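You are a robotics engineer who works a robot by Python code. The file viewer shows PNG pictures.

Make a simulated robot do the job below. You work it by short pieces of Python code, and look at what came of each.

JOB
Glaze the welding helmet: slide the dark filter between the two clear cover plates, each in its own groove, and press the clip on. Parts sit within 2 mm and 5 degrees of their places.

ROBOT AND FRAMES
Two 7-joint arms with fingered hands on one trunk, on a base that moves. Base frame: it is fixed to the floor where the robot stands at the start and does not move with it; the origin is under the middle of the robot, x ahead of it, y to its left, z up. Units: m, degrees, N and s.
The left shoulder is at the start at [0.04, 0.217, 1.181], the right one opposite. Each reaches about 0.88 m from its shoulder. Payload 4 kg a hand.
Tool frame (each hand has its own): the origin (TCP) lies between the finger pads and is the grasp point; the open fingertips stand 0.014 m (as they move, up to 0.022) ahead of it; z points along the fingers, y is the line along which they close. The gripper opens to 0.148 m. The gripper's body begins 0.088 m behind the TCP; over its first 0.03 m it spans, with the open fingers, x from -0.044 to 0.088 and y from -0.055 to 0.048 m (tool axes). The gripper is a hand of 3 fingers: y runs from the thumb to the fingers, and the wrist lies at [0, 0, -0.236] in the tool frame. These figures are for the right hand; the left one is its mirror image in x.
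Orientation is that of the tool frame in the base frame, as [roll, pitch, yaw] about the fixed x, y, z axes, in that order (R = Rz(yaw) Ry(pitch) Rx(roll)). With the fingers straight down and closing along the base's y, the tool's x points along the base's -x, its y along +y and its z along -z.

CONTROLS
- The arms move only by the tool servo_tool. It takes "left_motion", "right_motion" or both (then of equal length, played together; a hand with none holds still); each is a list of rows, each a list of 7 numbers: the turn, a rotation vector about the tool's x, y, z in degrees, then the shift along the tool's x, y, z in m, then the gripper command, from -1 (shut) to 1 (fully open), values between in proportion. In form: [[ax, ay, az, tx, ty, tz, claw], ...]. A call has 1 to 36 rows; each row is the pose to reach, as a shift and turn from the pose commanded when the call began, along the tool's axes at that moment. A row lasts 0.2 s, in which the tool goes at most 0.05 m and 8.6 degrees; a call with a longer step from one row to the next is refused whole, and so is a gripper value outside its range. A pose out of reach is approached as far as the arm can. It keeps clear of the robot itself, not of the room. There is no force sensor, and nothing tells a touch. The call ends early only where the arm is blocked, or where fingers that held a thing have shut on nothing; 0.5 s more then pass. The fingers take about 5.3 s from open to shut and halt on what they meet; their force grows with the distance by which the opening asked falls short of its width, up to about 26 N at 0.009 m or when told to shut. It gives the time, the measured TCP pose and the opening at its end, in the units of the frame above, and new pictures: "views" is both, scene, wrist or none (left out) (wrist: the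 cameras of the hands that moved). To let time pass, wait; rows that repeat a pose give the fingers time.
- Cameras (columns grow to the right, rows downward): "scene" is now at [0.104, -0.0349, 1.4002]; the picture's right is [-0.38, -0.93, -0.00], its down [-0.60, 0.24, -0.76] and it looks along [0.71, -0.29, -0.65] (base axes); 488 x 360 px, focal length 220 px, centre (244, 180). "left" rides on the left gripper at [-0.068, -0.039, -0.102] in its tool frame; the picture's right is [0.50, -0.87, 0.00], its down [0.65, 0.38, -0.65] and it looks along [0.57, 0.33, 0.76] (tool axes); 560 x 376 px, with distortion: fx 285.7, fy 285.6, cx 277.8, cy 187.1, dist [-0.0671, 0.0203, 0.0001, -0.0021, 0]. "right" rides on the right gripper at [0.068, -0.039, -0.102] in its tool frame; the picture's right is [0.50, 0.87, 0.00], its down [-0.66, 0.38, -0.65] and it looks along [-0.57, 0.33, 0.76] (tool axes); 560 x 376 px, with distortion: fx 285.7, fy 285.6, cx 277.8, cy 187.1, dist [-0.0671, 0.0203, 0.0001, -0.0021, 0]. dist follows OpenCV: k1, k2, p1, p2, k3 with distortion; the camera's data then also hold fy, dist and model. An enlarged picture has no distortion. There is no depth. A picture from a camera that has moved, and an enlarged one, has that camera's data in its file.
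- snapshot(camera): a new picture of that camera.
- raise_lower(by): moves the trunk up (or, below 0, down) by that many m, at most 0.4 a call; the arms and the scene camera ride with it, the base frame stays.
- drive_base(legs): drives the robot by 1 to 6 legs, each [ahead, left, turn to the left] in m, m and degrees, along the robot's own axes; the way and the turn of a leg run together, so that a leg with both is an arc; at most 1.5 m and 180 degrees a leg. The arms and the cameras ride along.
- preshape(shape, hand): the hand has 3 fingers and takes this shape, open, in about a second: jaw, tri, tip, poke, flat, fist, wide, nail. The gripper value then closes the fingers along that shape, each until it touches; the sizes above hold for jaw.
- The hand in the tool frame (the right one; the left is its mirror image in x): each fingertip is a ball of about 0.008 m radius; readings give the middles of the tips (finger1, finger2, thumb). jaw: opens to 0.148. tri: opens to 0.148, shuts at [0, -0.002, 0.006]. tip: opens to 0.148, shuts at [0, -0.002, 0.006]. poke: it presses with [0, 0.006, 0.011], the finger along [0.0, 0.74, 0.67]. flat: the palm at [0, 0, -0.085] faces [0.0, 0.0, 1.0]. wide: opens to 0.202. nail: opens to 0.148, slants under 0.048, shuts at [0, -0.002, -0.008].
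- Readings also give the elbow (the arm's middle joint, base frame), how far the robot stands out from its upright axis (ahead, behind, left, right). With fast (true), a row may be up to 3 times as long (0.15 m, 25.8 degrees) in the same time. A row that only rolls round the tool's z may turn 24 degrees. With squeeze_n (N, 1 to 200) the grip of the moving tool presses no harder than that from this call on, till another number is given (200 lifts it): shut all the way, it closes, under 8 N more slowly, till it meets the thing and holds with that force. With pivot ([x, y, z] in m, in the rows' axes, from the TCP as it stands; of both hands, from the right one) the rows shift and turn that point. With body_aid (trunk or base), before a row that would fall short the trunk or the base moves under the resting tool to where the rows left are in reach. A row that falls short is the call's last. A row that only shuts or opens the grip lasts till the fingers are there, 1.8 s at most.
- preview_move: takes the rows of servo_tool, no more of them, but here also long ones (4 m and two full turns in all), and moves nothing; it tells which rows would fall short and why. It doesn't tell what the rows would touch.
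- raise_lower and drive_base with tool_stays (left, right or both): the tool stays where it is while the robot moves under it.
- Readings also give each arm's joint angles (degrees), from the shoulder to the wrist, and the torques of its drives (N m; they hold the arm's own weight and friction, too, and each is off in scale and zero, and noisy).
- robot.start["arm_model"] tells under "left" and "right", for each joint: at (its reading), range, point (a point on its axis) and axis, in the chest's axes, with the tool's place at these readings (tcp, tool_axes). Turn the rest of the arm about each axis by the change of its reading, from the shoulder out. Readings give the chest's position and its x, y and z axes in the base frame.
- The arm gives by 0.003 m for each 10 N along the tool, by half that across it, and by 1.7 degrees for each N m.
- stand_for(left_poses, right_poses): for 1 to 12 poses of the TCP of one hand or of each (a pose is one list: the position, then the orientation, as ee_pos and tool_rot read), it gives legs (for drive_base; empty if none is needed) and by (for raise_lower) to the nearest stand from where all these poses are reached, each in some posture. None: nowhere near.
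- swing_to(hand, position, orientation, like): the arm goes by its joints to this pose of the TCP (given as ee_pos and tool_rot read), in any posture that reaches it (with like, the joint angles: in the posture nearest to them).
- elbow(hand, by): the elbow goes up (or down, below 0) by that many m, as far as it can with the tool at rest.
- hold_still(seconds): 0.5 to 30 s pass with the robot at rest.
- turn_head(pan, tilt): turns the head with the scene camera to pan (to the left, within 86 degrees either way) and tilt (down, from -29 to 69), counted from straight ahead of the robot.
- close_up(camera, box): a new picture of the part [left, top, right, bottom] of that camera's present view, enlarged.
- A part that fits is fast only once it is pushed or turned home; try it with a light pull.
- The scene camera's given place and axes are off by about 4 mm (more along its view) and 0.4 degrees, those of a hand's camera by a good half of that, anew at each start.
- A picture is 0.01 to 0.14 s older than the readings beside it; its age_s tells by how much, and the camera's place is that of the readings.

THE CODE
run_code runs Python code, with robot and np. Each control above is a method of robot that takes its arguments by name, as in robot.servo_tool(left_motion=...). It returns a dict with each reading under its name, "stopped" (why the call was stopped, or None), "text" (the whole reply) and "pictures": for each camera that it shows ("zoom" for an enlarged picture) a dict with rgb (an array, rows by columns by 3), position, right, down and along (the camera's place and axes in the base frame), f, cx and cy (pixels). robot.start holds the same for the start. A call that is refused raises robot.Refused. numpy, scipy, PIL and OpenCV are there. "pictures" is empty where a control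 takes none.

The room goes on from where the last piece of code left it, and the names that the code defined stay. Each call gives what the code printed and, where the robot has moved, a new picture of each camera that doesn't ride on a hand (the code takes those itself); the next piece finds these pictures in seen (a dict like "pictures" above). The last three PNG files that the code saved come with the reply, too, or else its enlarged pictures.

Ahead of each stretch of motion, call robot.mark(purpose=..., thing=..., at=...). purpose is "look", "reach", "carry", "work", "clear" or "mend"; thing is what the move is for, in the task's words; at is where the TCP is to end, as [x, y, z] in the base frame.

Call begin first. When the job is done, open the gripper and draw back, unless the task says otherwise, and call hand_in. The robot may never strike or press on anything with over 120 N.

Request:
begin()

```text
The code runs in /workdir/runs/start0.
t: 0.0
left_ee_pos: [0.4532, -0.0118, 1.3042]
left_tool_rot: [-180.0, 0.0, -179.9]
left_finger_gap: 0.148
left_shape: jaw
left_fingertips: [[-0.0703, 0.0409, 0.0064], [0.0711, 0.0412, 0.0068], [0.0002, -0.0821, 0.0055]]
left_joint angles: [137.2, 2.4, -102.6, 59.7, -93.4, 133.4, -80.7]
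left_joint torques: [15.5, 2.15, 3.62, -2.49, 0.14, -0.19, 0.1]
left_elbow: [0.2918, 0.2009, 1.447]
right_ee_pos: [0.3015, -0.4043, 1.3131]
right_tool_rot: [179.8, 0.0, 179.9]
right_finger_gap: 0.1478
right_shape: jaw
right_fingertips: [[0.0712, 0.0408, 0.0061], [-0.071, 0.0407, 0.0059], [-0.0004, -0.0821, 0.0058]]
right_joint angles: [7.3, 141.1, 12.4, 93.8, -81.6, 127.2, 57.2]
right_joint torques: [7.27, 9.82, 5.42, -3.42, -0.07, 0.0, 0.0]
right_elbow: [0.0337, -0.4437, 1.4704]
trunk travel left (down, up): [-0.352, 0.154]
robot x, y, heading: [0.0001, -0.0009, -0.3]
stands out: [0.548, 0.276, 0.276, 0.517]
chest position: [0.0034, -0.0029, 1.1806]
chest axes: [[1.0, 0.0, -0.0032], [0.0, 1.0, 0.0017], [0.0032, -0.0017, 1.0]]
head pan, tilt: [-22.2, 40.1]
at 0 s; pictures: scene
```

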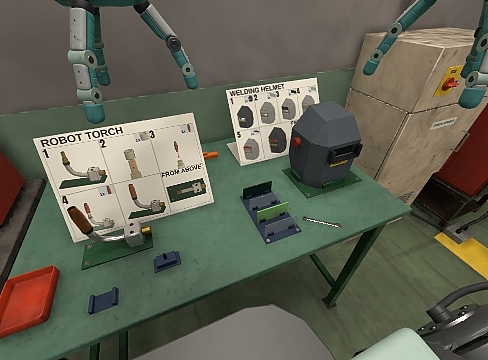

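```python
print(robot.start.keys())
print(robot.start['arm_model'])
from PIL import Image
def sv(p,name): Image.fromarray(np.asarray(p['rgb']).astype(np.uint8)).save(name)
a=robot.close_up(camera='scene',box=[220,70,330,170]); print(a['text']); sv(a['pictures']['zoom'],'a.png')
b=robot.close_up(camera='scene',box=[280,95,370,205]); sv(b['pictures']['zoom'],'b.png')
c=robot.close_up(camera='scene',box=[230,170,350,255]); sv(c['pictures']['zoom'],'c.png')
print({k:v for k,v in c['pictures']['zoom'].items() if k!='rgb'})
```

```text
dict_keys(['stopped', 'text', 't', 'left_ee_pos', 'left_tool_rot', 'left_finger_gap', 'left_shape', 'left_fingertips', 'left_joint angles', 'left_joint torques', 'left_elbow', 'right_ee_pos', 'right_tool_rot', 'right_finger_gap', 'right_shape', 'right_fingertips', 'right_joint angles', 'right_joint torques', 'right_elbow', 'trunk travel left (down, up)', 'robot x, y, heading', 'stands out', 'chest position', 'chest axes', 'head pan, tilt', 'pictures', 'arm_model'])
{'left': {'at': [137.22, 2.39, -102.57, 59.72, -93.35, 133.4, -80.72], 'range': [[-66.0, 170.0], [-23.0, 147.0], [-147.0, 147.0], [2.0, 144.0], [-164.0, 164.0], [-164.0, 164.0], [-172.0, 172.0]], 'point': [[0.0362, 0.1484, 0.0007], [0.0362, 0.2186, 0.0006], [0.1103, 0.2232, 0.0811], [0.2889, 0.2049, 0.2657], [0.3483, 0.1478, 0.3106], [0.4433, -0.0072, 0.3618], [0.4436, -0.0074, 0.3068]], 'axis': [[0.0, -1.0, 0.0017], [-0.7361, 0.0011, 0.6769], [-0.6763, -0.0429, -0.7354], [0.7123, 0.2163, -0.6677], [-0.5031, 0.8207, -0.2708], [0.1353, 0.8567, 0.4978], [-0.0056, 0.0037, 1.0]], 'slides': [False, False, False, False, False, False, False], 'tcp': [0.4446, -0.0081, 0.1261], 'tool_axes': [[-1.0, -0.0017, -0.0056], [-0.0017, 1.0, -0.0037], [0.0056, -0.0037, -1.0]]}, 'right': {'at': [7.32, 141.1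, 12.4, 93.85, -81.59, 127.19, 57.18], 'range': [[-66.0, 170.0], [-23.0, 147.0], [-147.0, 147.0], [2.0, 144.0], [-164.0, 164.0], [-164.0, 164.0], [-172.0, 172.0]], 'point': [[0.0362, -0.1444, 0.0012], [0.0362, -0.2146, 0.0013], [0.0251, -0.2832, 0.086], [0.0277, -0.4384, 0.2914], [0.1115, -0.4382, 0.3336], [0.2919, -0.3987, 0.373], [0.2923, -0.3988, 0.318]], 'axis': [[0.0, -1.0, 0.0017], [-0.9914, -0.0002, -0.1306], [-0.1016, -0.6266, 0.7727], [-0.2929, 0.7611, 0.5787], [0.9554, 0.2092, 0.2085], [0.473, 0.7269, -0.4979], [0.0058, -0.0006, -1.0]], 'slides': [False, False, False, False, False, False, False], 'tcp': [0.2933, -0.3989, 0.1373], 'tool_axes': [[-1.0, 0.001, -0.0058], [0.001, 1.0, -0.0006], [0.0058, -0.0006, -1.0]]}}
3.60 times; it has an f, cx and cy of its own
{'position': array([ 0.104 , -0.0349,  1.4002]), 'right': array([-3.782e-01, -9.257e-01, -4.000e-04]), 'down': array([-0.5982,  0.2447, -0.7631]), 'along': array([ 0.7065, -0.2884, -0.6463]), 'f': 894.6, 'cx': 56.9, 'cy': 47.8, 'age_s': 0.036}
at 0 s; pictures: a.png, b.png, c.png
```

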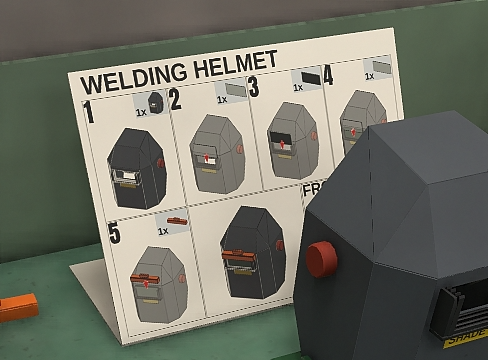

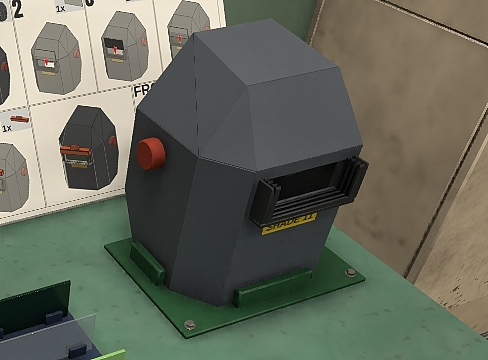

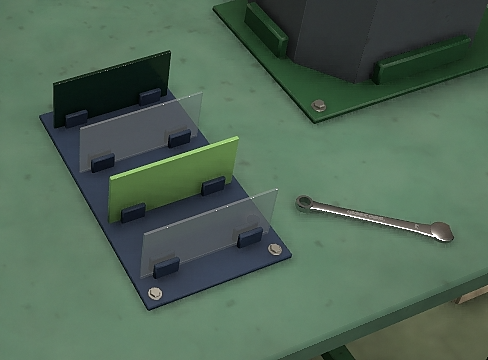

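```python
def cu(box,name,cam='scene'):
    r=robot.close_up(camera=cam,box=box); p=r['pictures']['zoom']; 
    im=Image.fromarray(np.asarray(p['rgb']).astype(np.uint8)); im=im.resize((im.width*2,im.height*2),Image.LANCZOS); im.save(name); return p
z1=cu([180,130,250,182],'a.png')
z2=cu([315,135,375,180],'b.png')
z3=cu([0,0,488,360],'c.png')
```

```text
at 0 s; pictures: a.png, b.png, c.png
```

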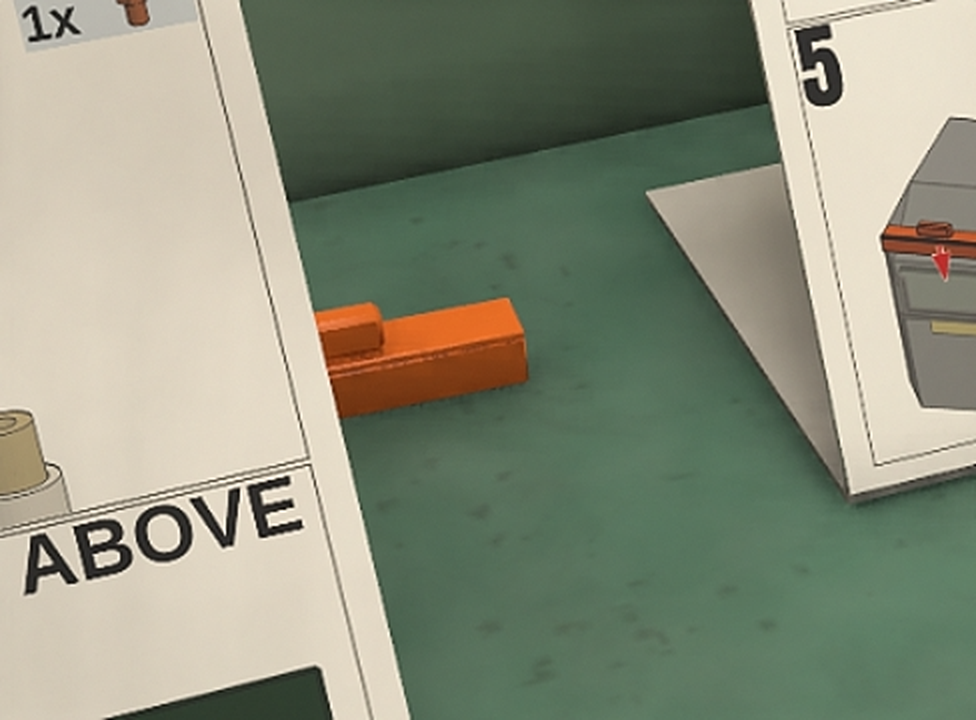

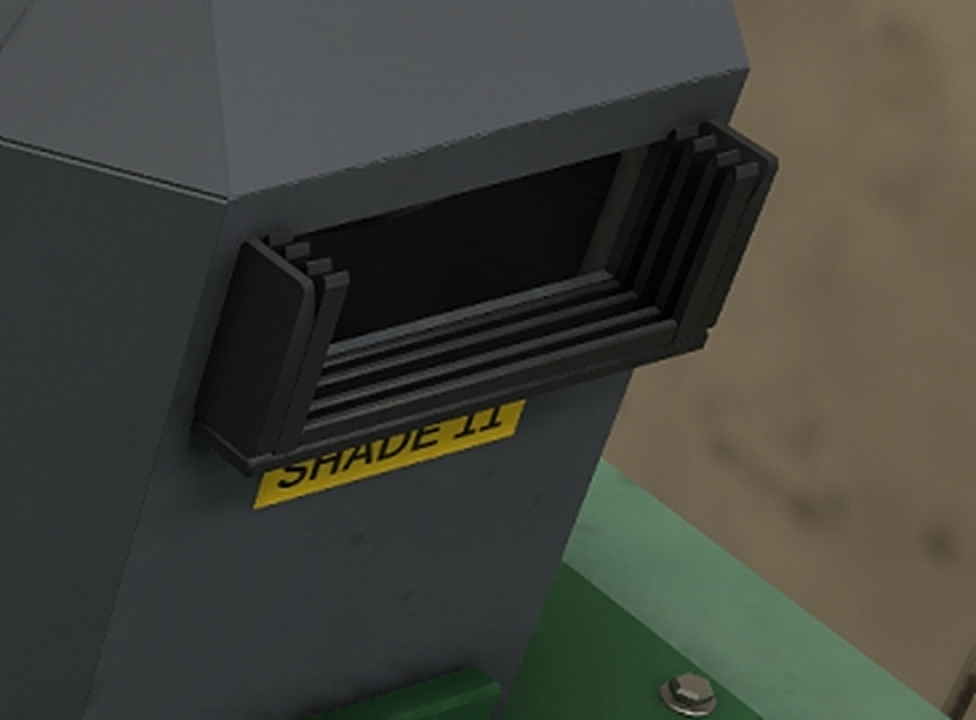

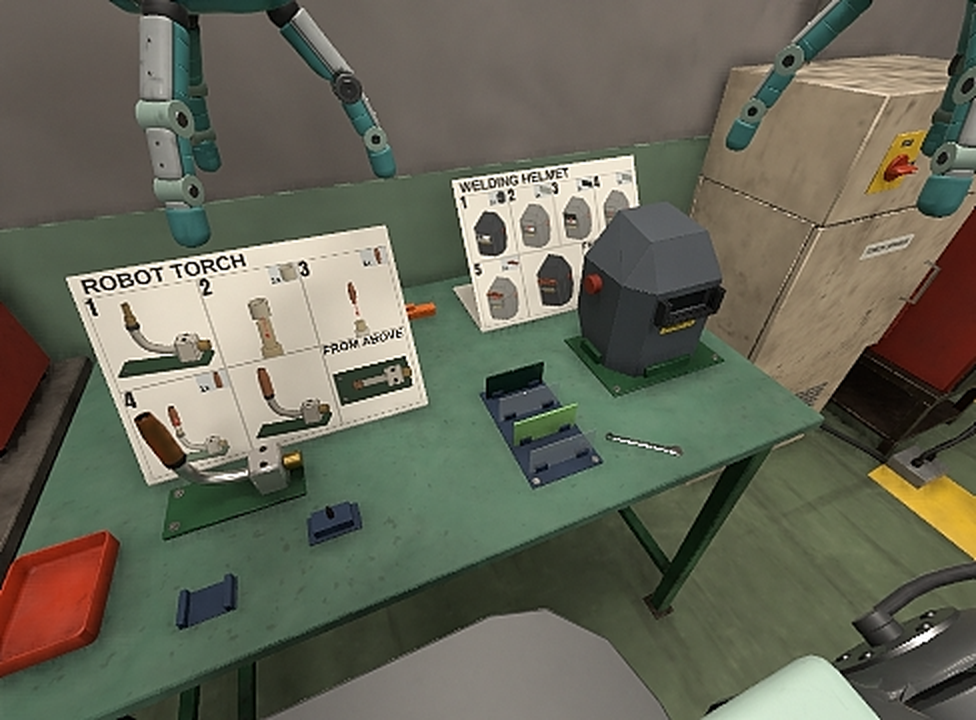

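```python
z1=cu([225,85,275,122],'a.png')
z2=cu([270,80,325,121],'b.png')
z3=cu([235,122,295,167],'c.png')
```

```text
at 0 s; pictures: a.png, b.png, c.png
```

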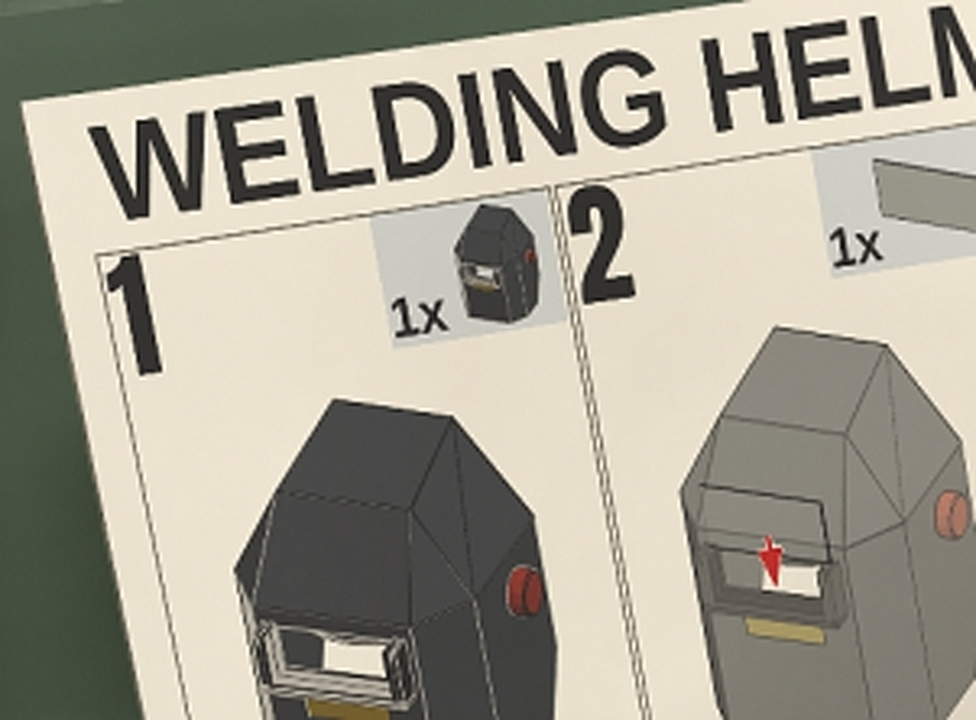

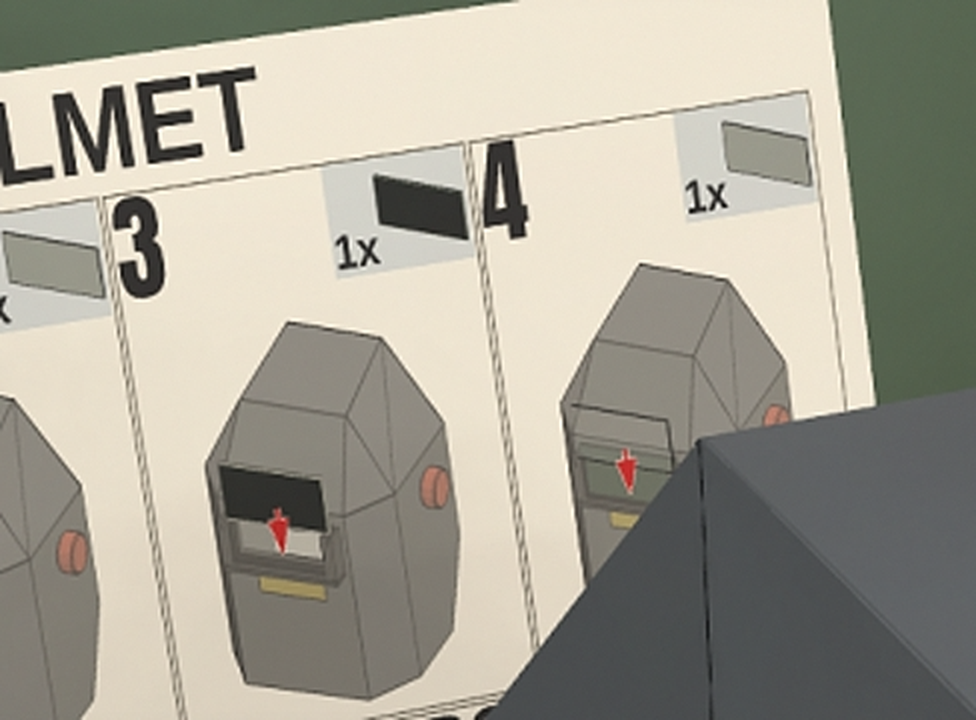

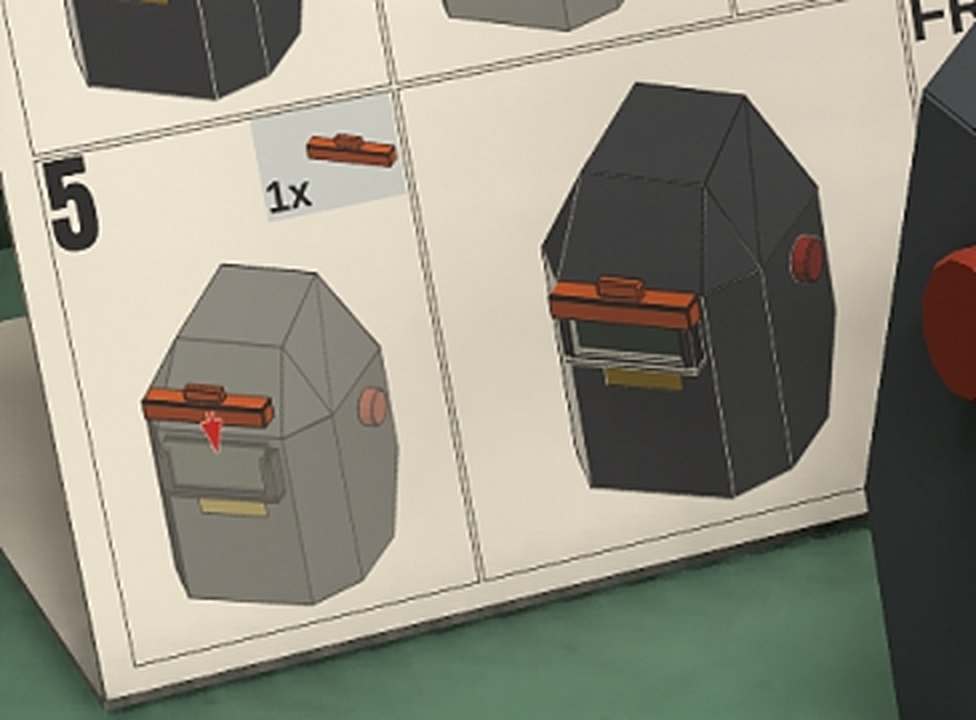

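```python
def snap(cam,name,k=2):
    r=robot.snapshot(camera=cam); p=r['pictures'][cam]
    im=Image.fromarray(np.asarray(p['rgb']).astype(np.uint8)); im=im.resize((im.width*k,im.height*k),Image.LANCZOS); im.save(name); return p
L0=snap('left','a.png'); R0=snap('right','b.png')
for p in (L0,R0): print({k:v for k,v in p.items() if k!='rgb'})
S0=robot.start['pictures']['scene']
print({k:v for k,v in S0.items() if k!='rgb'})
```

```text
{'position': array([ 0.5214, -0.0513,  1.4029]), 'right': array([-0.499 , -0.8666,  0.0019]), 'down': array([-0.6557,  0.379 ,  0.653 ]), 'along': array([-0.5666,  0.3246, -0.7574]), 'f': 285.7, 'cx': 277.8, 'cy': 187.1, 'fy': 285.6, 'dist': array([-0.0671,  0.0203,  0.0001, -0.0021,  0.    ]), 'model': 'radial', 'age_s': 0.048}
{'position': array([ 0.233 , -0.4422,  1.4146]), 'right': array([-0.4995,  0.8663,  0.0039]), 'down': array([0.6567, 0.3756, 0.654 ]), 'along': array([ 0.565 ,  0.3292, -0.7566]), 'f': 285.7, 'cx': 277.8, 'cy': 187.1, 'fy': 285.6, 'dist': array([-0.0671,  0.0203,  0.0001, -0.0021,  0.    ]), 'model': 'radial', 'age_s': 0.041}
{'position': array([ 0.104 , -0.0349,  1.4002]), 'right': array([-3.782e-01, -9.257e-01, -4.000e-04]), 'down': array([-0.5982,  0.2447, -0.7631]), 'along': array([ 0.7065, -0.2884, -0.6463]), 'f': 220.0, 'cx': 244.0, 'cy': 180.0, 'age_s': 0.036}
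at 0 s; pictures: a.png, b.png
```

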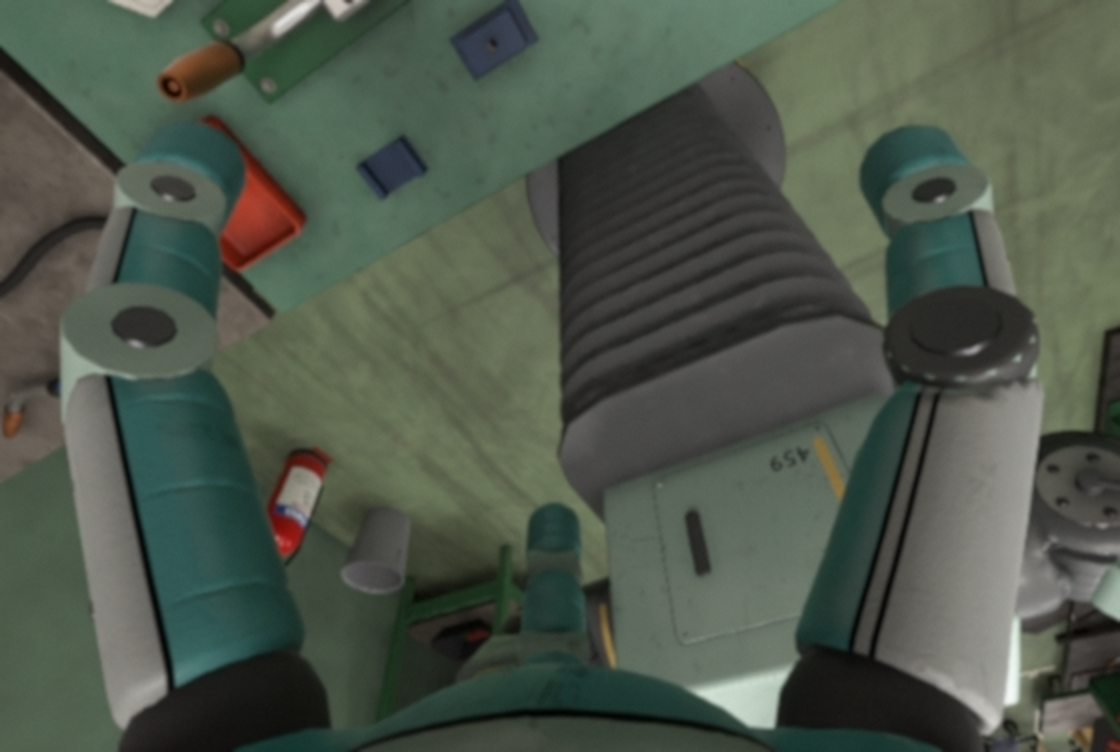

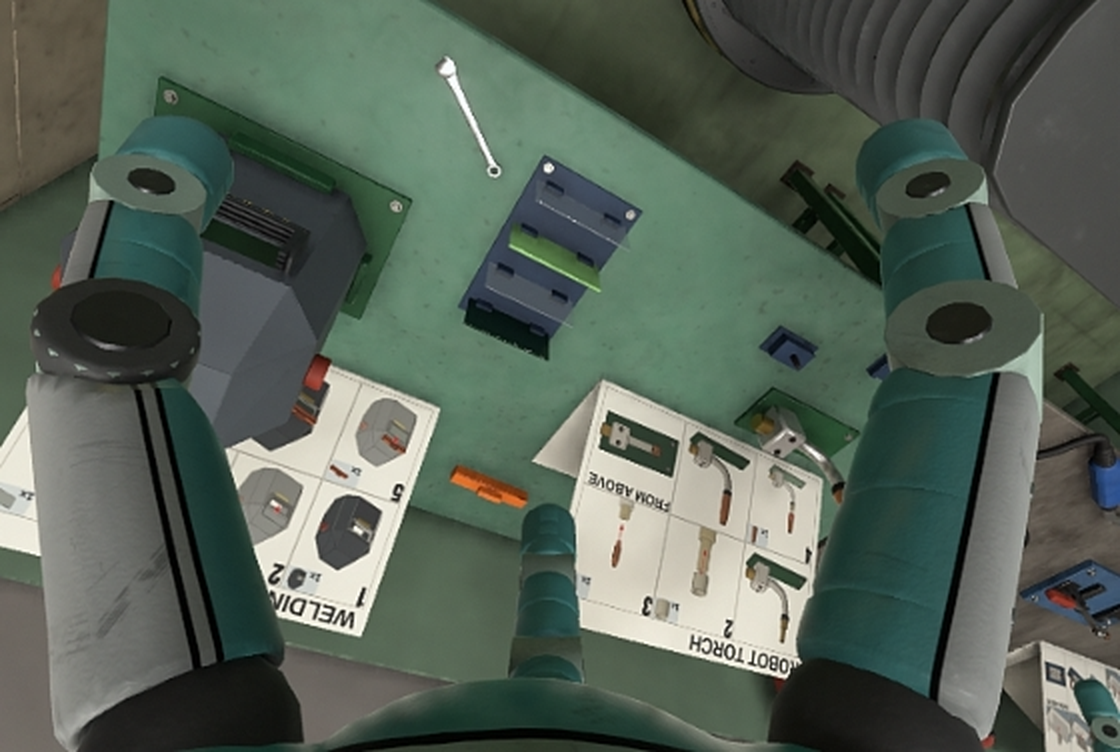

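```python
import cv2
from scipy.spatial.transform import Rotation as Rot
from scipy.optimize import least_squares
np.set_printoptions(precision=4,suppress=True,linewidth=150)
def ray(p,u,v,k=2):
    # u,v in k-times enlarged picture
    u=(u+0.5)/k-0.5; v=(v+0.5)/k-0.5
    fx=p['f']; fy=p.get('fy',fx)
    if 'dist' in p and np.any(p['dist']):
        K=np.array([[fx,0,p['cx']],[0,fy,p['cy']],[0,0,1.]])
        x,y=cv2.undistortPoints(np.array([[[u,v]]],float),K,np.array(p['dist'],float))[0,0]
    else: x,y=(u-p['cx'])/fx,(v-p['cy'])/fy
    d=np.array(p['right'])*x+np.array(p['down'])*y+np.array(p['along'])
    return np.array(p['position'],float),d/np.linalg.norm(d)
def proj(p,X,k=2):
    X=np.atleast_2d(X)-np.array(p['position'])
    z=X@np.array(p['along']); x=X@np.array(p['right'])/z; y=X@np.array(p['down'])/z
    if 'dist' in p and np.any(p['dist']):
        k1,k2,p1,p2,k3=p['dist']; r2=x*x+y*y; s=1+k1*r2+k2*r2**2+k3*r2**3
        x,y=x*s+2*p1*x*y+p2*(r2+2*x*x), y*s+p1*(r2+2*y*y)+2*p2*x*y
    u=x*p['f']+p['cx']; v=y*p.get('fy',p['f'])+p['cy']
    return np.stack([(u+.5)*k-.5,(v+.5)*k-.5],1)
def tri(*rs):
    A=np.zeros((3,3)); b=np.zeros(3)
    for o,d in rs:
        M=np.eye(3)-np.outer(d,d); A+=M; b+=M@o
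    X=np.linalg.solve(A,b)
    return X,[float(round(np.linalg.norm(np.cross(X-o,d)),4)) for o,d in rs]
def onz(r,z): o,d=r; return o+d*(z-o[2])/d[2]
sr=cu([236,176,308,248],'a.png')
rr=cu([220,70,335,185],'b.png','right')
for p in (sr,rr): print({k:v for k,v in p.items() if k!='rgb'}, p['rgb'].shape)
```

```text
{'position': array([ 0.104 , -0.0349,  1.4002]), 'right': array([-0.3782, -0.9257, -0.0004]), 'down': array([-0.5982,  0.2447, -0.7631]), 'along': array([ 0.7065, -0.2884, -0.6463]), 'f': 1099.9, 'cx': 104.0, 'cy': 20.0, 'age_s': 0.036} (360, 488, 3)
{'position': array([ 0.233 , -0.4422,  1.4146]), 'right': array([-0.4995,  0.8663,  0.0039]), 'down': array([0.6567, 0.3756, 0.654 ]), 'along': array([ 0.565 ,  0.3292, -0.7566]), 'f': 918.4, 'cx': 280.3, 'cy': 382.0, 'age_s': 0.041} (375, 560, 3)
at 0 s; pictures: a.png, b.png
```

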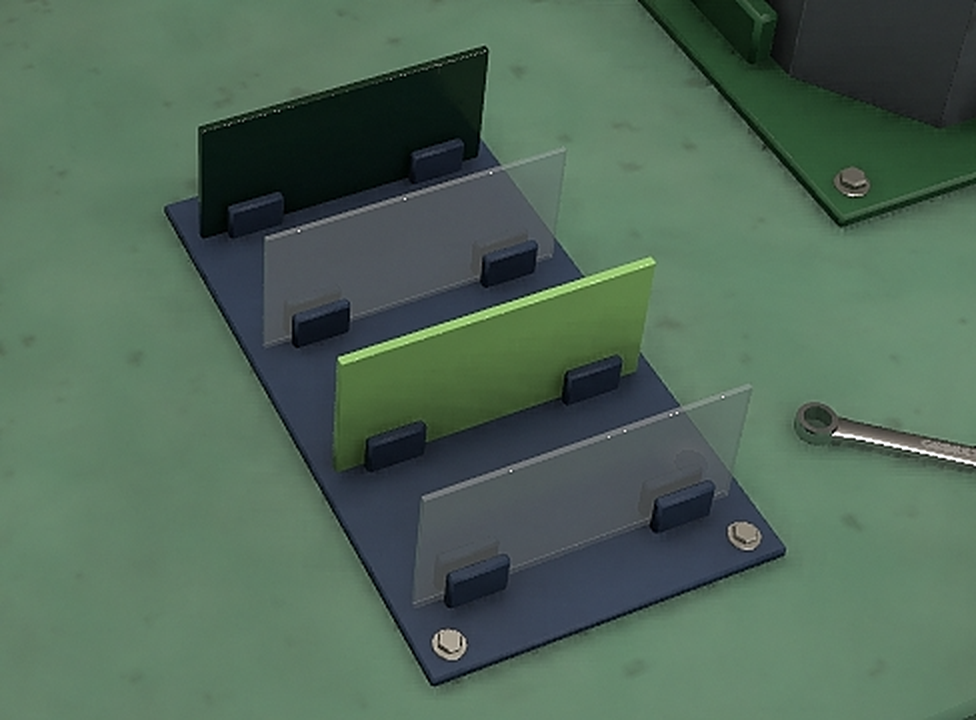

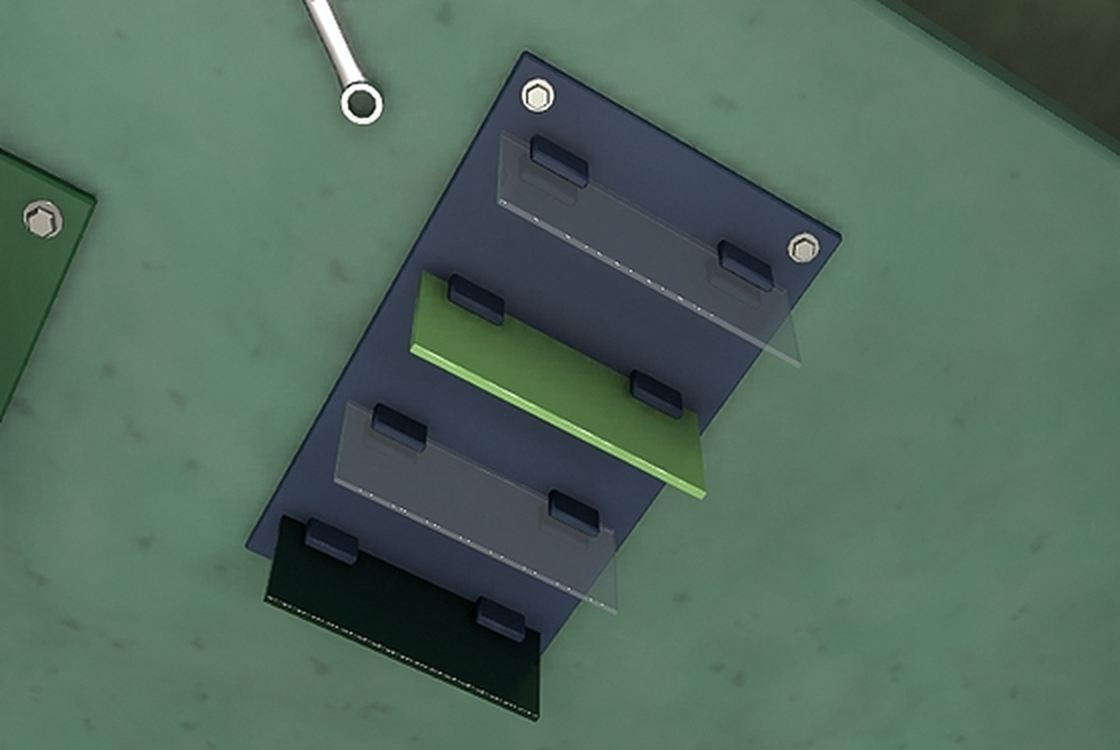

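```python
def ray(p,u,v,k=2):
    u=(u+0.5)/k; v=(v+0.5)/k
    fx=p['f']; fy=p.get('fy',fx)
    if 'dist' in p and np.any(p['dist']):
        K=np.array([[fx,0,p['cx']],[0,fy,p['cy']],[0,0,1.]])
        x,y=cv2.undistortPoints(np.array([[[u,v]]],float),K,np.array(p['dist'],float))[0,0]
    else: x,y=(u-p['cx'])/fx,(v-p['cy'])/fy
    d=np.array(p['right'])*x+np.array(p['down'])*y+np.array(p['along'])
    return np.array(p['position'],float),d/np.linalg.norm(d)
def proj(p,X,k=2):
    X=np.atleast_2d(X)-np.array(p['position'])
    z=X@np.array(p['along']); x=X@np.array(p['right'])/z; y=X@np.array(p['down'])/z
    if 'dist' in p and np.any(p['dist']):
        k1,k2,p1,p2,k3=p['dist']; r2=x*x+y*y; s=1+k1*r2+k2*r2**2+k3*r2**3
        x,y=x*s+2*p1*x*y+p2*(r2+2*x*x), y*s+p1*(r2+2*y*y)+2*p2*x*y
    u=x*p['f']+p['cx']; v=y*p.get('fy',p['f'])+p['cy']
    return np.stack([u*k-.5,v*k-.5],1)
pairs={'boltL':((449,642),(804,248)),'boltR':((744,533),(537,96)),'hbolt':((852,179),(41,220)),
'p1TL':((422,496),(800,365)),'p1TR':((751,385),(498,203)),'p1BL':((414,605),(786,290)),'p1BR':((729,494),(503,130)),
'gTL':((338,359),(704,495)),'gTR':((654,260),(412,348)),
'p2TL':((265,237),(617,611)),'p2TR':((566,148),(335,480)),
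'dTL':((199,128),(538,717)),'dTR':((487,48),(265,598)),'dBL':((201,237),(541,633)),'dBR':((478,157),(283,515)),
'cornerL':((432,681),(842,237)),'cornerR':((786,549),(525,52)),'wrench':((817,418),(362,104))}
for k,(a,b) in pairs.items(): print(k,*tri(ray(sr,*a),ray(rr,*b)))
sh=cu([315,135,375,180],'a.png')
rh=cu([85,85,175,148],'b.png','right')
rc=cu([200,212,294,275],'c.png','right')
```

```text
boltL [ 0.421  -0.2404  0.8566] [0.0013, 0.0013]
boltR [ 0.4209 -0.3398  0.8577] [0.0015, 0.0015]
hbolt [ 0.5337 -0.457   0.861 ] [0.0026, 0.0026]
p1TL [ 0.4374 -0.2367  0.9054] [0.0018, 0.0018]
p1TR [ 0.4369 -0.3433  0.9066] [0.0013, 0.0013]
p1BL [ 0.4364 -0.2368  0.8561] [0.0015, 0.0015]
p1BR [ 0.4353 -0.3437  0.8575] [0.0015, 0.0015]
gTL [ 0.4924 -0.2364  0.9047] [0.002, 0.002]
gTR [ 0.4914 -0.3436  0.9062] [0.0016, 0.0016]
p2TL [ 0.5471 -0.2366  0.9043] [0.0023, 0.0023]
p2TR [ 0.5464 -0.3436  0.9058] [0.0019, 0.0019]
dTL [ 0.6022 -0.2366  0.9037] [0.0024, 0.0024]
dTR [ 0.6017 -0.3438  0.9047] [0.0022, 0.0022]
dBL [ 0.6007 -0.2364  0.8543] [0.0021, 0.0021]
dBR [ 0.6002 -0.3437  0.8548] [0.0018, 0.0018]
cornerL [ 0.4127 -0.2309  0.854 ] [0.0014, 0.0014]
cornerR [ 0.4118 -0.3492  0.8561] [0.0017, 0.0017]
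wrench [ 0.4494 -0.3851  0.8587] [0.0017, 0.0017]
at 0 s; pictures: a.png, b.png, c.png
```

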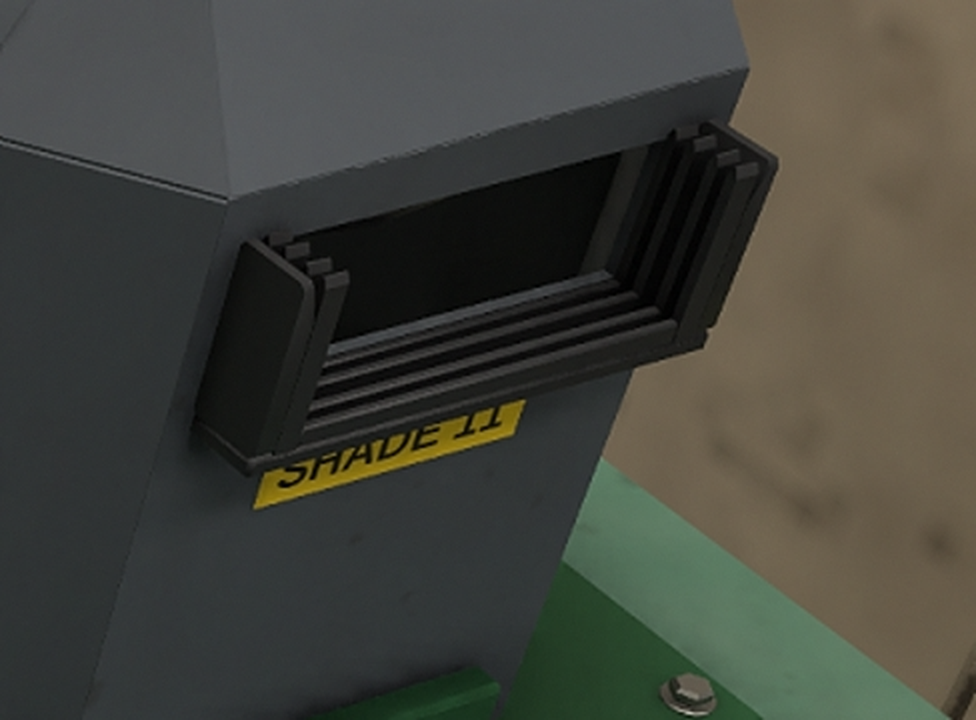

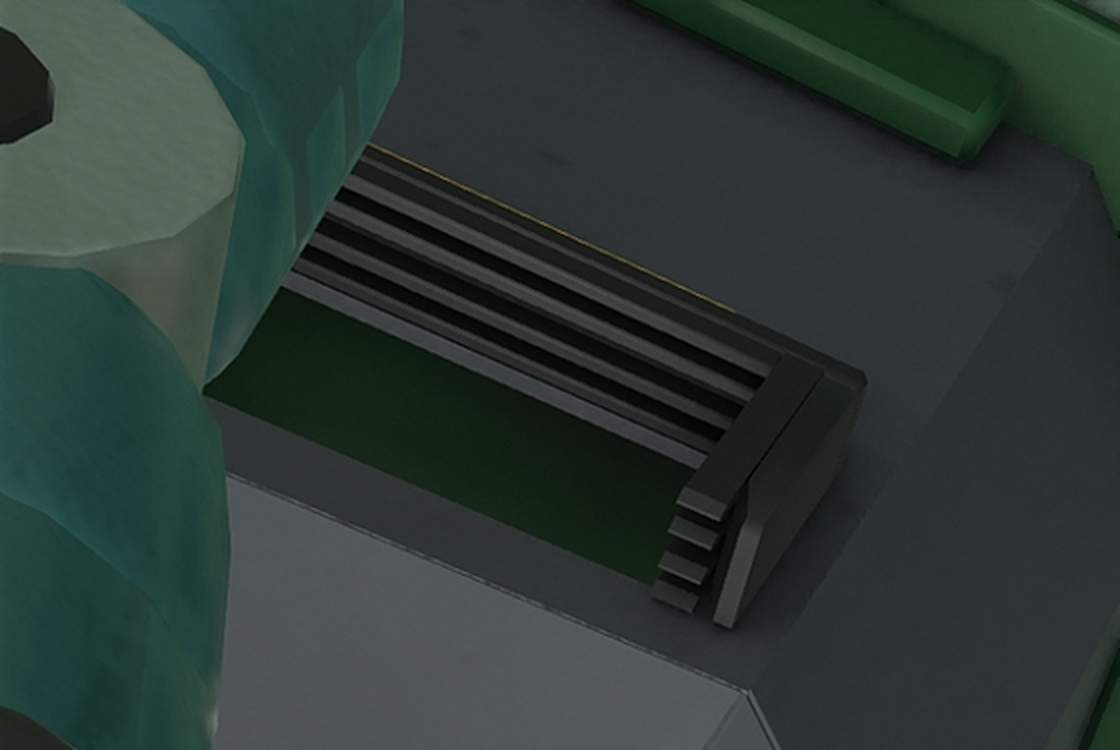

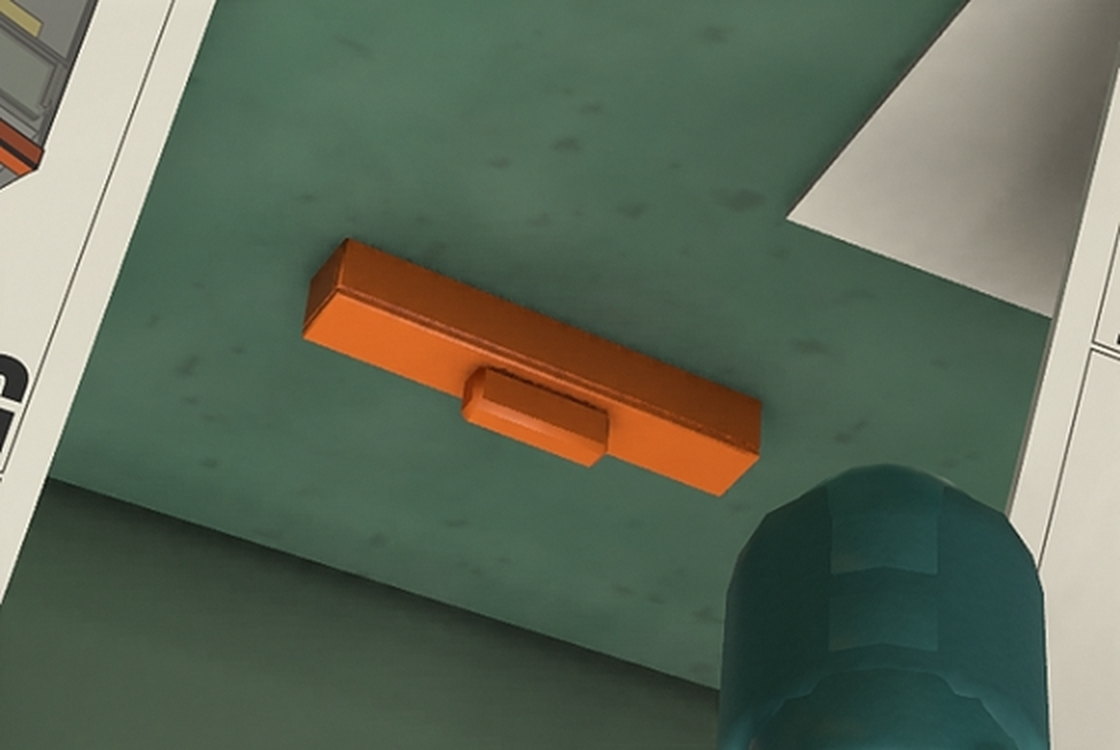

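```python
from PIL import ImageDraw
def show(p,name,k=2,gamma=1.0,gain=1.0,pts=None,lines=None,crop=None):
    a=np.asarray(p['rgb']).astype(float)/255
    a=np.clip(a*gain,0,1)**gamma
    im=Image.fromarray((a*255).astype(np.uint8)); im=im.resize((im.width*k,im.height*k),Image.BICUBIC)
    d=ImageDraw.Draw(im)
    if pts is not None:
        for u,v in proj(p,np.array(pts),k): d.ellipse([u-2,v-2,u+2,v+2],outline=(255,0,0))
    if lines is not None:
        for l in lines:
            q=proj(p,np.array(l),k); d.line([tuple(x) for x in q],fill=(255,0,255),width=1)
    if crop: im=im.crop(crop)
    im.save(name)
def cuavg(box,cam='scene',n=4):
    ps=[robot.close_up(camera=cam,box=[float(b) for b in box])['pictures']['zoom'] for _ in range(n)]
    p=dict(ps[0]); p['rgb']=np.mean([np.asarray(q['rgb']).astype(float) for q in ps],0); return p
sh=cuavg([315,135,375,180]); rh=cuavg([85,85,175,148],'right')
show(sh,'a.png',k=4,gain=2.2,gamma=.9,crop=(300,100,1650,1050))
show(rh,'b.png',k=4,gain=2.2,gamma=.9,crop=(1000,500,1900,1450))
```

```text
at 0 s; pictures: a.png, b.png
```

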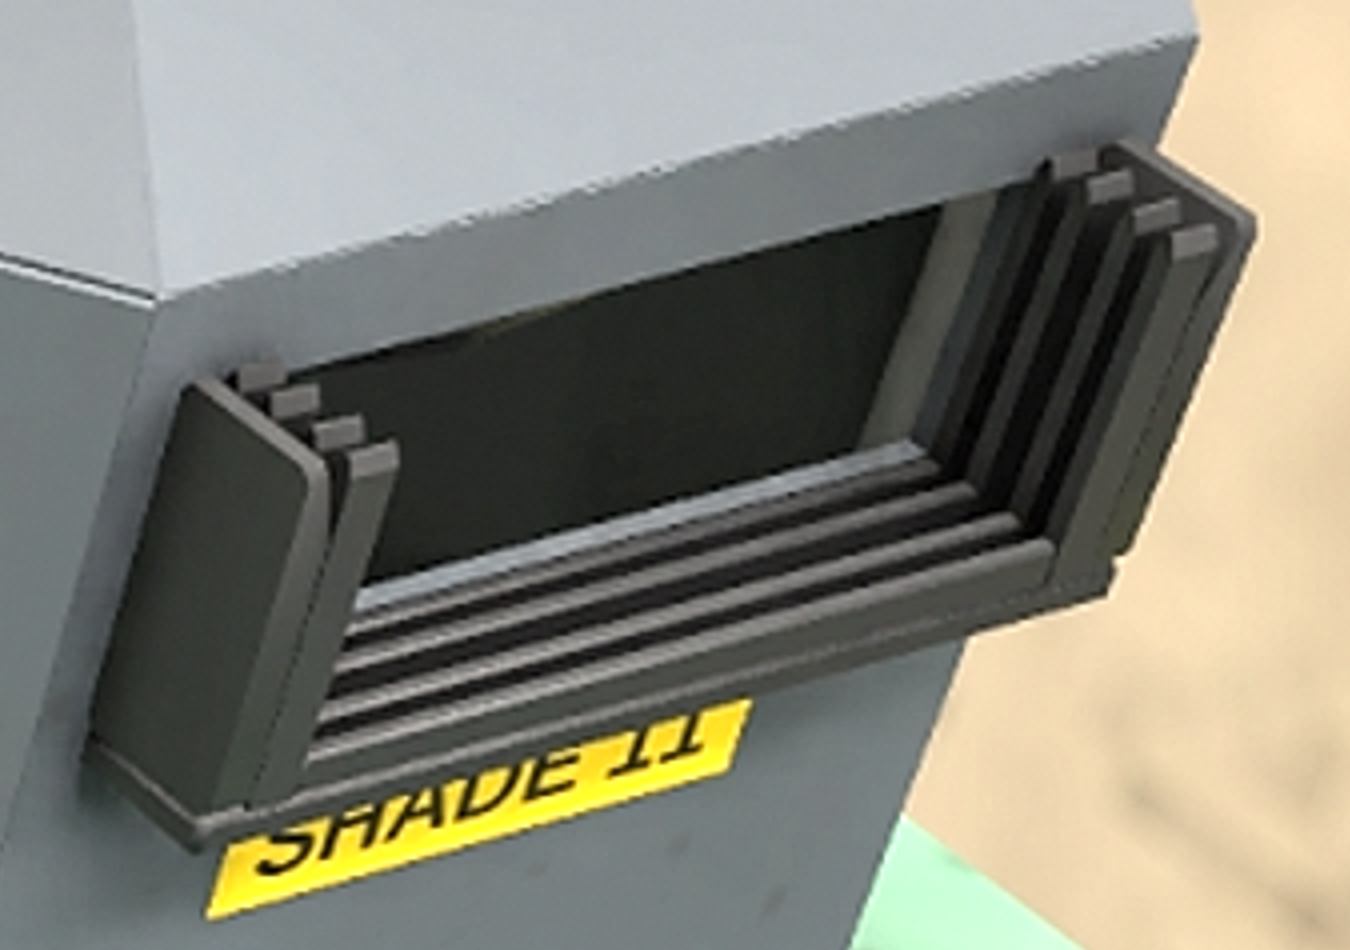

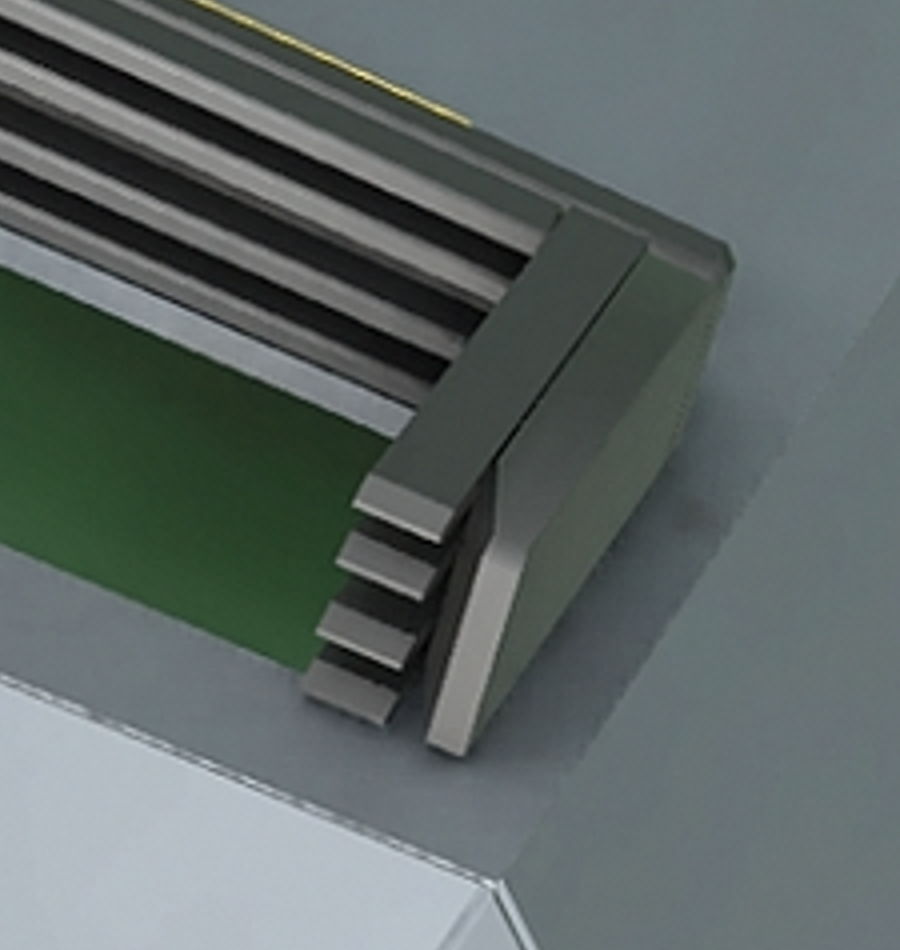

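```python
def T2(a,b): return tri(ray(sh,a[0]+300,a[1]+100,4),ray(rh,b[0]+1000,b[1]+500,4))
P={'r4+':((346,451),(441,541)),'r4-':((394,439),(352,505)),'r4c+':((354,477),(454,508)),'r4c-':((399,467),(372,474)),
'r3+':((311,426),(423,600)),'r3-':((358,415),(336,563)),'r2+':((268,393),(402,668)),'r2-':((316,382),(316,632)),'r1+':((236,369),(386,724)),'r1-':((282,361),(301,688)),
'wallback_out':((188,380),(465,757)),'wallback_in':((210,375),(428,742)),'wallfront_out':((303,470),(524,560)),'brow':((160,303),(497,884)),'botcorner':((196,828),(728,272)),
'r4 bottom+':((250,805),(648,240)),'label':((205,920),(470,122))}
for k,(a,b) in P.items(): print(k,*T2(a,b))
z=T2(*P['r4+'])[0][2]
for n,a in {'r4+':(346,451),'r4-':(394,439),'r1+':(236,369),'R r4+':(1171,233),'R r4-':(1213,223),'R r3+':(1130,207),'R r3-':(1174,197),'R r2+':(1085,178),'R r2-':(1127,169),'R r1+':(1050,157),'R r1-':(1093,149)}.items(): print(n,onz(ray(sh,a[0]+300,a[1]+100,4),z))
z1=cu([180,130,250,182],'a.png')
for a,b in [((527,381),(347,239)),((525,336),(337,288)),((509,298),(304,334)),((846,497),None),((647,191),None),((383,320),(482,400))]:
    print(tri(ray(z1,*a),ray(rc,*b)) if b else onz(ray(z1,*a),0.85))
print('clip other',onz(ray(rc,760,402),0.85),onz(ray(rc,347,239),0.85),[onz(ray(rc,*q),0.873) for q in [(759,456),(722,496),(304,334),(337,288)]])
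print('torch sign foot',onz(ray(rc,787,217),0.85))
print('torch sign top',tri(ray(S0,387,226),ray(R0,548,620)),tri(ray(S0,427,404),ray(R0,604,380)))
print('helmet sign top',tri(ray(S0,451,179),ray(R0,360,636)),tri(ray(S0,482,330),ray(R0,440,408)))
print('helmet top',tri(ray(S0,647,243),ray(R0,232,362)))
```

```text
r4+ [ 0.5282 -0.5134  1.0237] [0.0031, 0.0031]
r4- [ 0.5283 -0.5192  1.0236] [0.003, 0.003]
r4c+ [ 0.5265 -0.5136  1.0217] [0.003, 0.003]
r4c- [ 0.5266 -0.519   1.0216] [0.0029, 0.0029]
r3+ [ 0.5334 -0.5135  1.0234] [0.003, 0.003]
r3- [ 0.5335 -0.5193  1.0233] [0.0029, 0.0029]
r2+ [ 0.5397 -0.5136  1.0234] [0.0031, 0.0031]
r2- [ 0.5396 -0.5193  1.0234] [0.003, 0.003]
r1+ [ 0.5446 -0.5136  1.0233] [0.003, 0.003]
r1- [ 0.5448 -0.5194  1.0229] [0.0028, 0.0028]
wallback_out [ 0.545  -0.5083  1.023 ] [0.0031, 0.0031]
wallback_in [ 0.5449 -0.5108  1.0231] [0.003, 0.003]
wallfront_out [ 0.5277 -0.5083  1.0228] [0.0033, 0.0033]
brow [ 0.546  -0.5025  1.0328] [0.0028, 0.0028]
botcorner [ 0.5273 -0.5082  0.9808] [0.003, 0.003]
r4 bottom+ [ 0.5263 -0.5135  0.9828] [0.003, 0.003]
label [ 0.5451 -0.5332  0.95  ] [0.0029, 0.0029]
r4+ [ 0.5325 -0.5147  1.0237]
r4- [ 0.5324 -0.5204  1.0237]
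r1+ [ 0.5485 -0.5145  1.0237]
R r4+ [ 0.5332 -0.6191  1.0237]
R r4- [ 0.5331 -0.6245  1.0237]
R r3+ [ 0.5387 -0.6191  1.0237]
R r3- [ 0.5385 -0.6247  1.0237]
R r2+ [ 0.5449 -0.619   1.0237]
R r2- [ 0.5446 -0.6244  1.0237]
R r1+ [ 0.5495 -0.6188  1.0237]
R r1- [ 0.549  -0.6241  1.0237]
(array([ 0.8918, -0.2328,  0.8468]), [0.002, 0.002])
(array([ 0.8914, -0.2334,  0.8638]), [0.0021, 0.0021])
(array([ 0.9102, -0.2342,  0.8662]), [0.0024, 0.0024])
[ 0.7948 -0.3028  0.85  ]
[ 0.9861 -0.3044  0.85  ]
(array([ 0.8943, -0.1897,  0.8797]), [0.0014, 0.0014])
clip other [ 0.8922 -0.1109  0.85  ] [ 0.8852 -0.235   0.85  ] [array([ 0.8857, -0.1138,  0.873 ]), array([ 0.906 , -0.1142,  0.873 ]), array([ 0.8981, -0.238 ,  0.873 ]), array([ 0.8772, -0.238 ,  0.873 ])]
torch sign foot [ 0.8216 -0.1408  0.85  ]
torch sign top (array([ 0.7727, -0.1384,  1.1168]), [0.0011, 0.0011]) (array([ 0.6288, -0.1377,  0.8555]), [0.0005, 0.0005])
helmet sign top (array([ 0.945 , -0.3029,  1.1111]), [0.0039, 0.0039]) (array([ 0.7866, -0.303 ,  0.8555]), [0.0033, 0.0033])
helmet top (array([ 0.6037, -0.5164,  1.085 ]), [0.0092, 0.0092])
at 0 s; pictures: a.png
```

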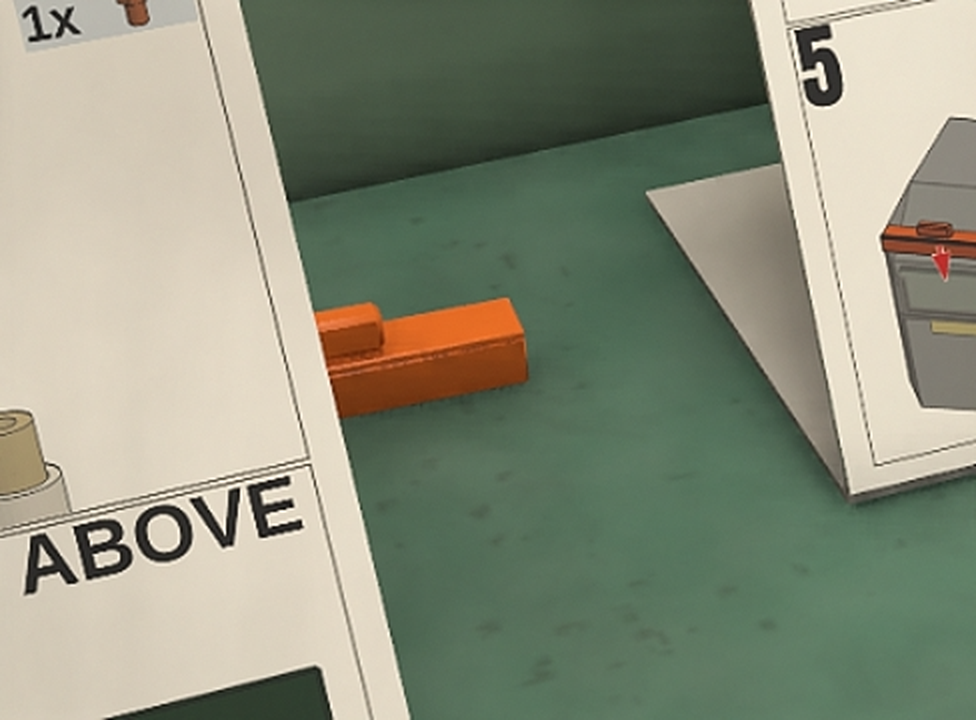

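```python
print('table edge',[onz(ray(S0,*q),0.85) for q in [(822,424),(500,553),(130,703)]], 'back',onz(ray(z1,290,202),0.85))
print('trunk corner',tri(ray(S0,545,610),ray(R0,1012,105)),tri(ray(S0,497,617),ray(R0,992,180)))
print('trunk corner L',tri(ray(S0,545,610),ray(L0,880,325)),tri(ray(S0,497,617),ray(L0,835,315)))
def eul(R): return Rot.from_matrix(R).as_euler('xyz',degrees=True).tolist()
def mat(e): return Rot.from_euler('xyz',e,degrees=True).as_matrix()
RA=np.array([[0,1,0],[1,0,0],[0,0,-1.]]).T   # thumb toward robot
RB=np.array([[0,-1,0],[-1,0,0],[0,0,-1.]]).T
print(eul(RA),eul(RB))
for R in (RA,RB):
    e=eul(R)
    for nm,ps in [('plates',[[0.437,-0.29,0.905],[0.60,-0.29,0.905],[0.54,-0.567,1.10],[0.54,-0.567,1.04]]),('clip',[[0.90,-0.174,0.88]]),('all',[[0.437,-0.29,0.905],[0.60,-0.29,0.905],[0.54,-0.567,1.10],[0.54,-0.567,1.04],[0.90,-0.174,0.88]])]:
        try: r=robot.stand_for(right_poses=[p+e for p in ps]); print(nm,r['text'])
        except Exception as ex: print(nm,ex)
    try: r=robot.stand_for(left_poses=[[0.90,-0.174,0.88]+e]); print('left clip',r['text'])
    except Exception as ex: print(ex)
sH=cu([280,95,370,205],'a.png'); rH=cu([70,80,200,230],'b.png','right'); sT=cu([200,200,420,360],'c.png')
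```

```text
table edge [array([ 0.3443, -0.7286,  0.85  ]), array([ 0.3465, -0.1509,  0.85  ]), array([0.3463, 0.2552, 0.85  ])] back [ 1.0259 -0.188   0.85  ]
trunk corner (array([ 0.1887, -0.131 ,  1.0444]), [0.0205, 0.0205]) (array([ 0.2136, -0.0928,  1.0323]), [0.0077, 0.0077])
trunk corner L (array([ 0.2003, -0.127 ,  1.0741]), [0.0103, 0.0103]) (array([ 0.2131, -0.0994,  1.0608]), [0.0131, 0.0131])
[180.0, 0.0, 90.0] [180.0, 0.0, -90.0]
plates legs: [[0.075, -0.075, 0.0]]
by: 0.1
clip legs: [[0.15, -0.15, 0.0], [0.0, 0.0, 90.0]]
by: 0.0
all legs: [[0.15, -0.075, 0.0], [0.0, 0.0, 90.0]]
by: 0.0
left clip legs: [[0.15, -0.075, 0.0], [0.0, 0.0, -90.0]]
by: 0.0
plates legs: [[0.075, -0.075, 0.0]]
by: 0.1
clip legs: [[0.15, -0.15, 0.0], [0.0, 0.0, 90.0]]
by: 0.0
all legs: [[0.15, -0.075, 0.0], [0.0, 0.0, 90.0]]
by: 0.0
left clip legs: [[0.15, -0.075, 0.0], [0.0, 0.0, -90.0]]
by: 0.0
at 0 s; pictures: scene, a.png, b.png, c.png
```

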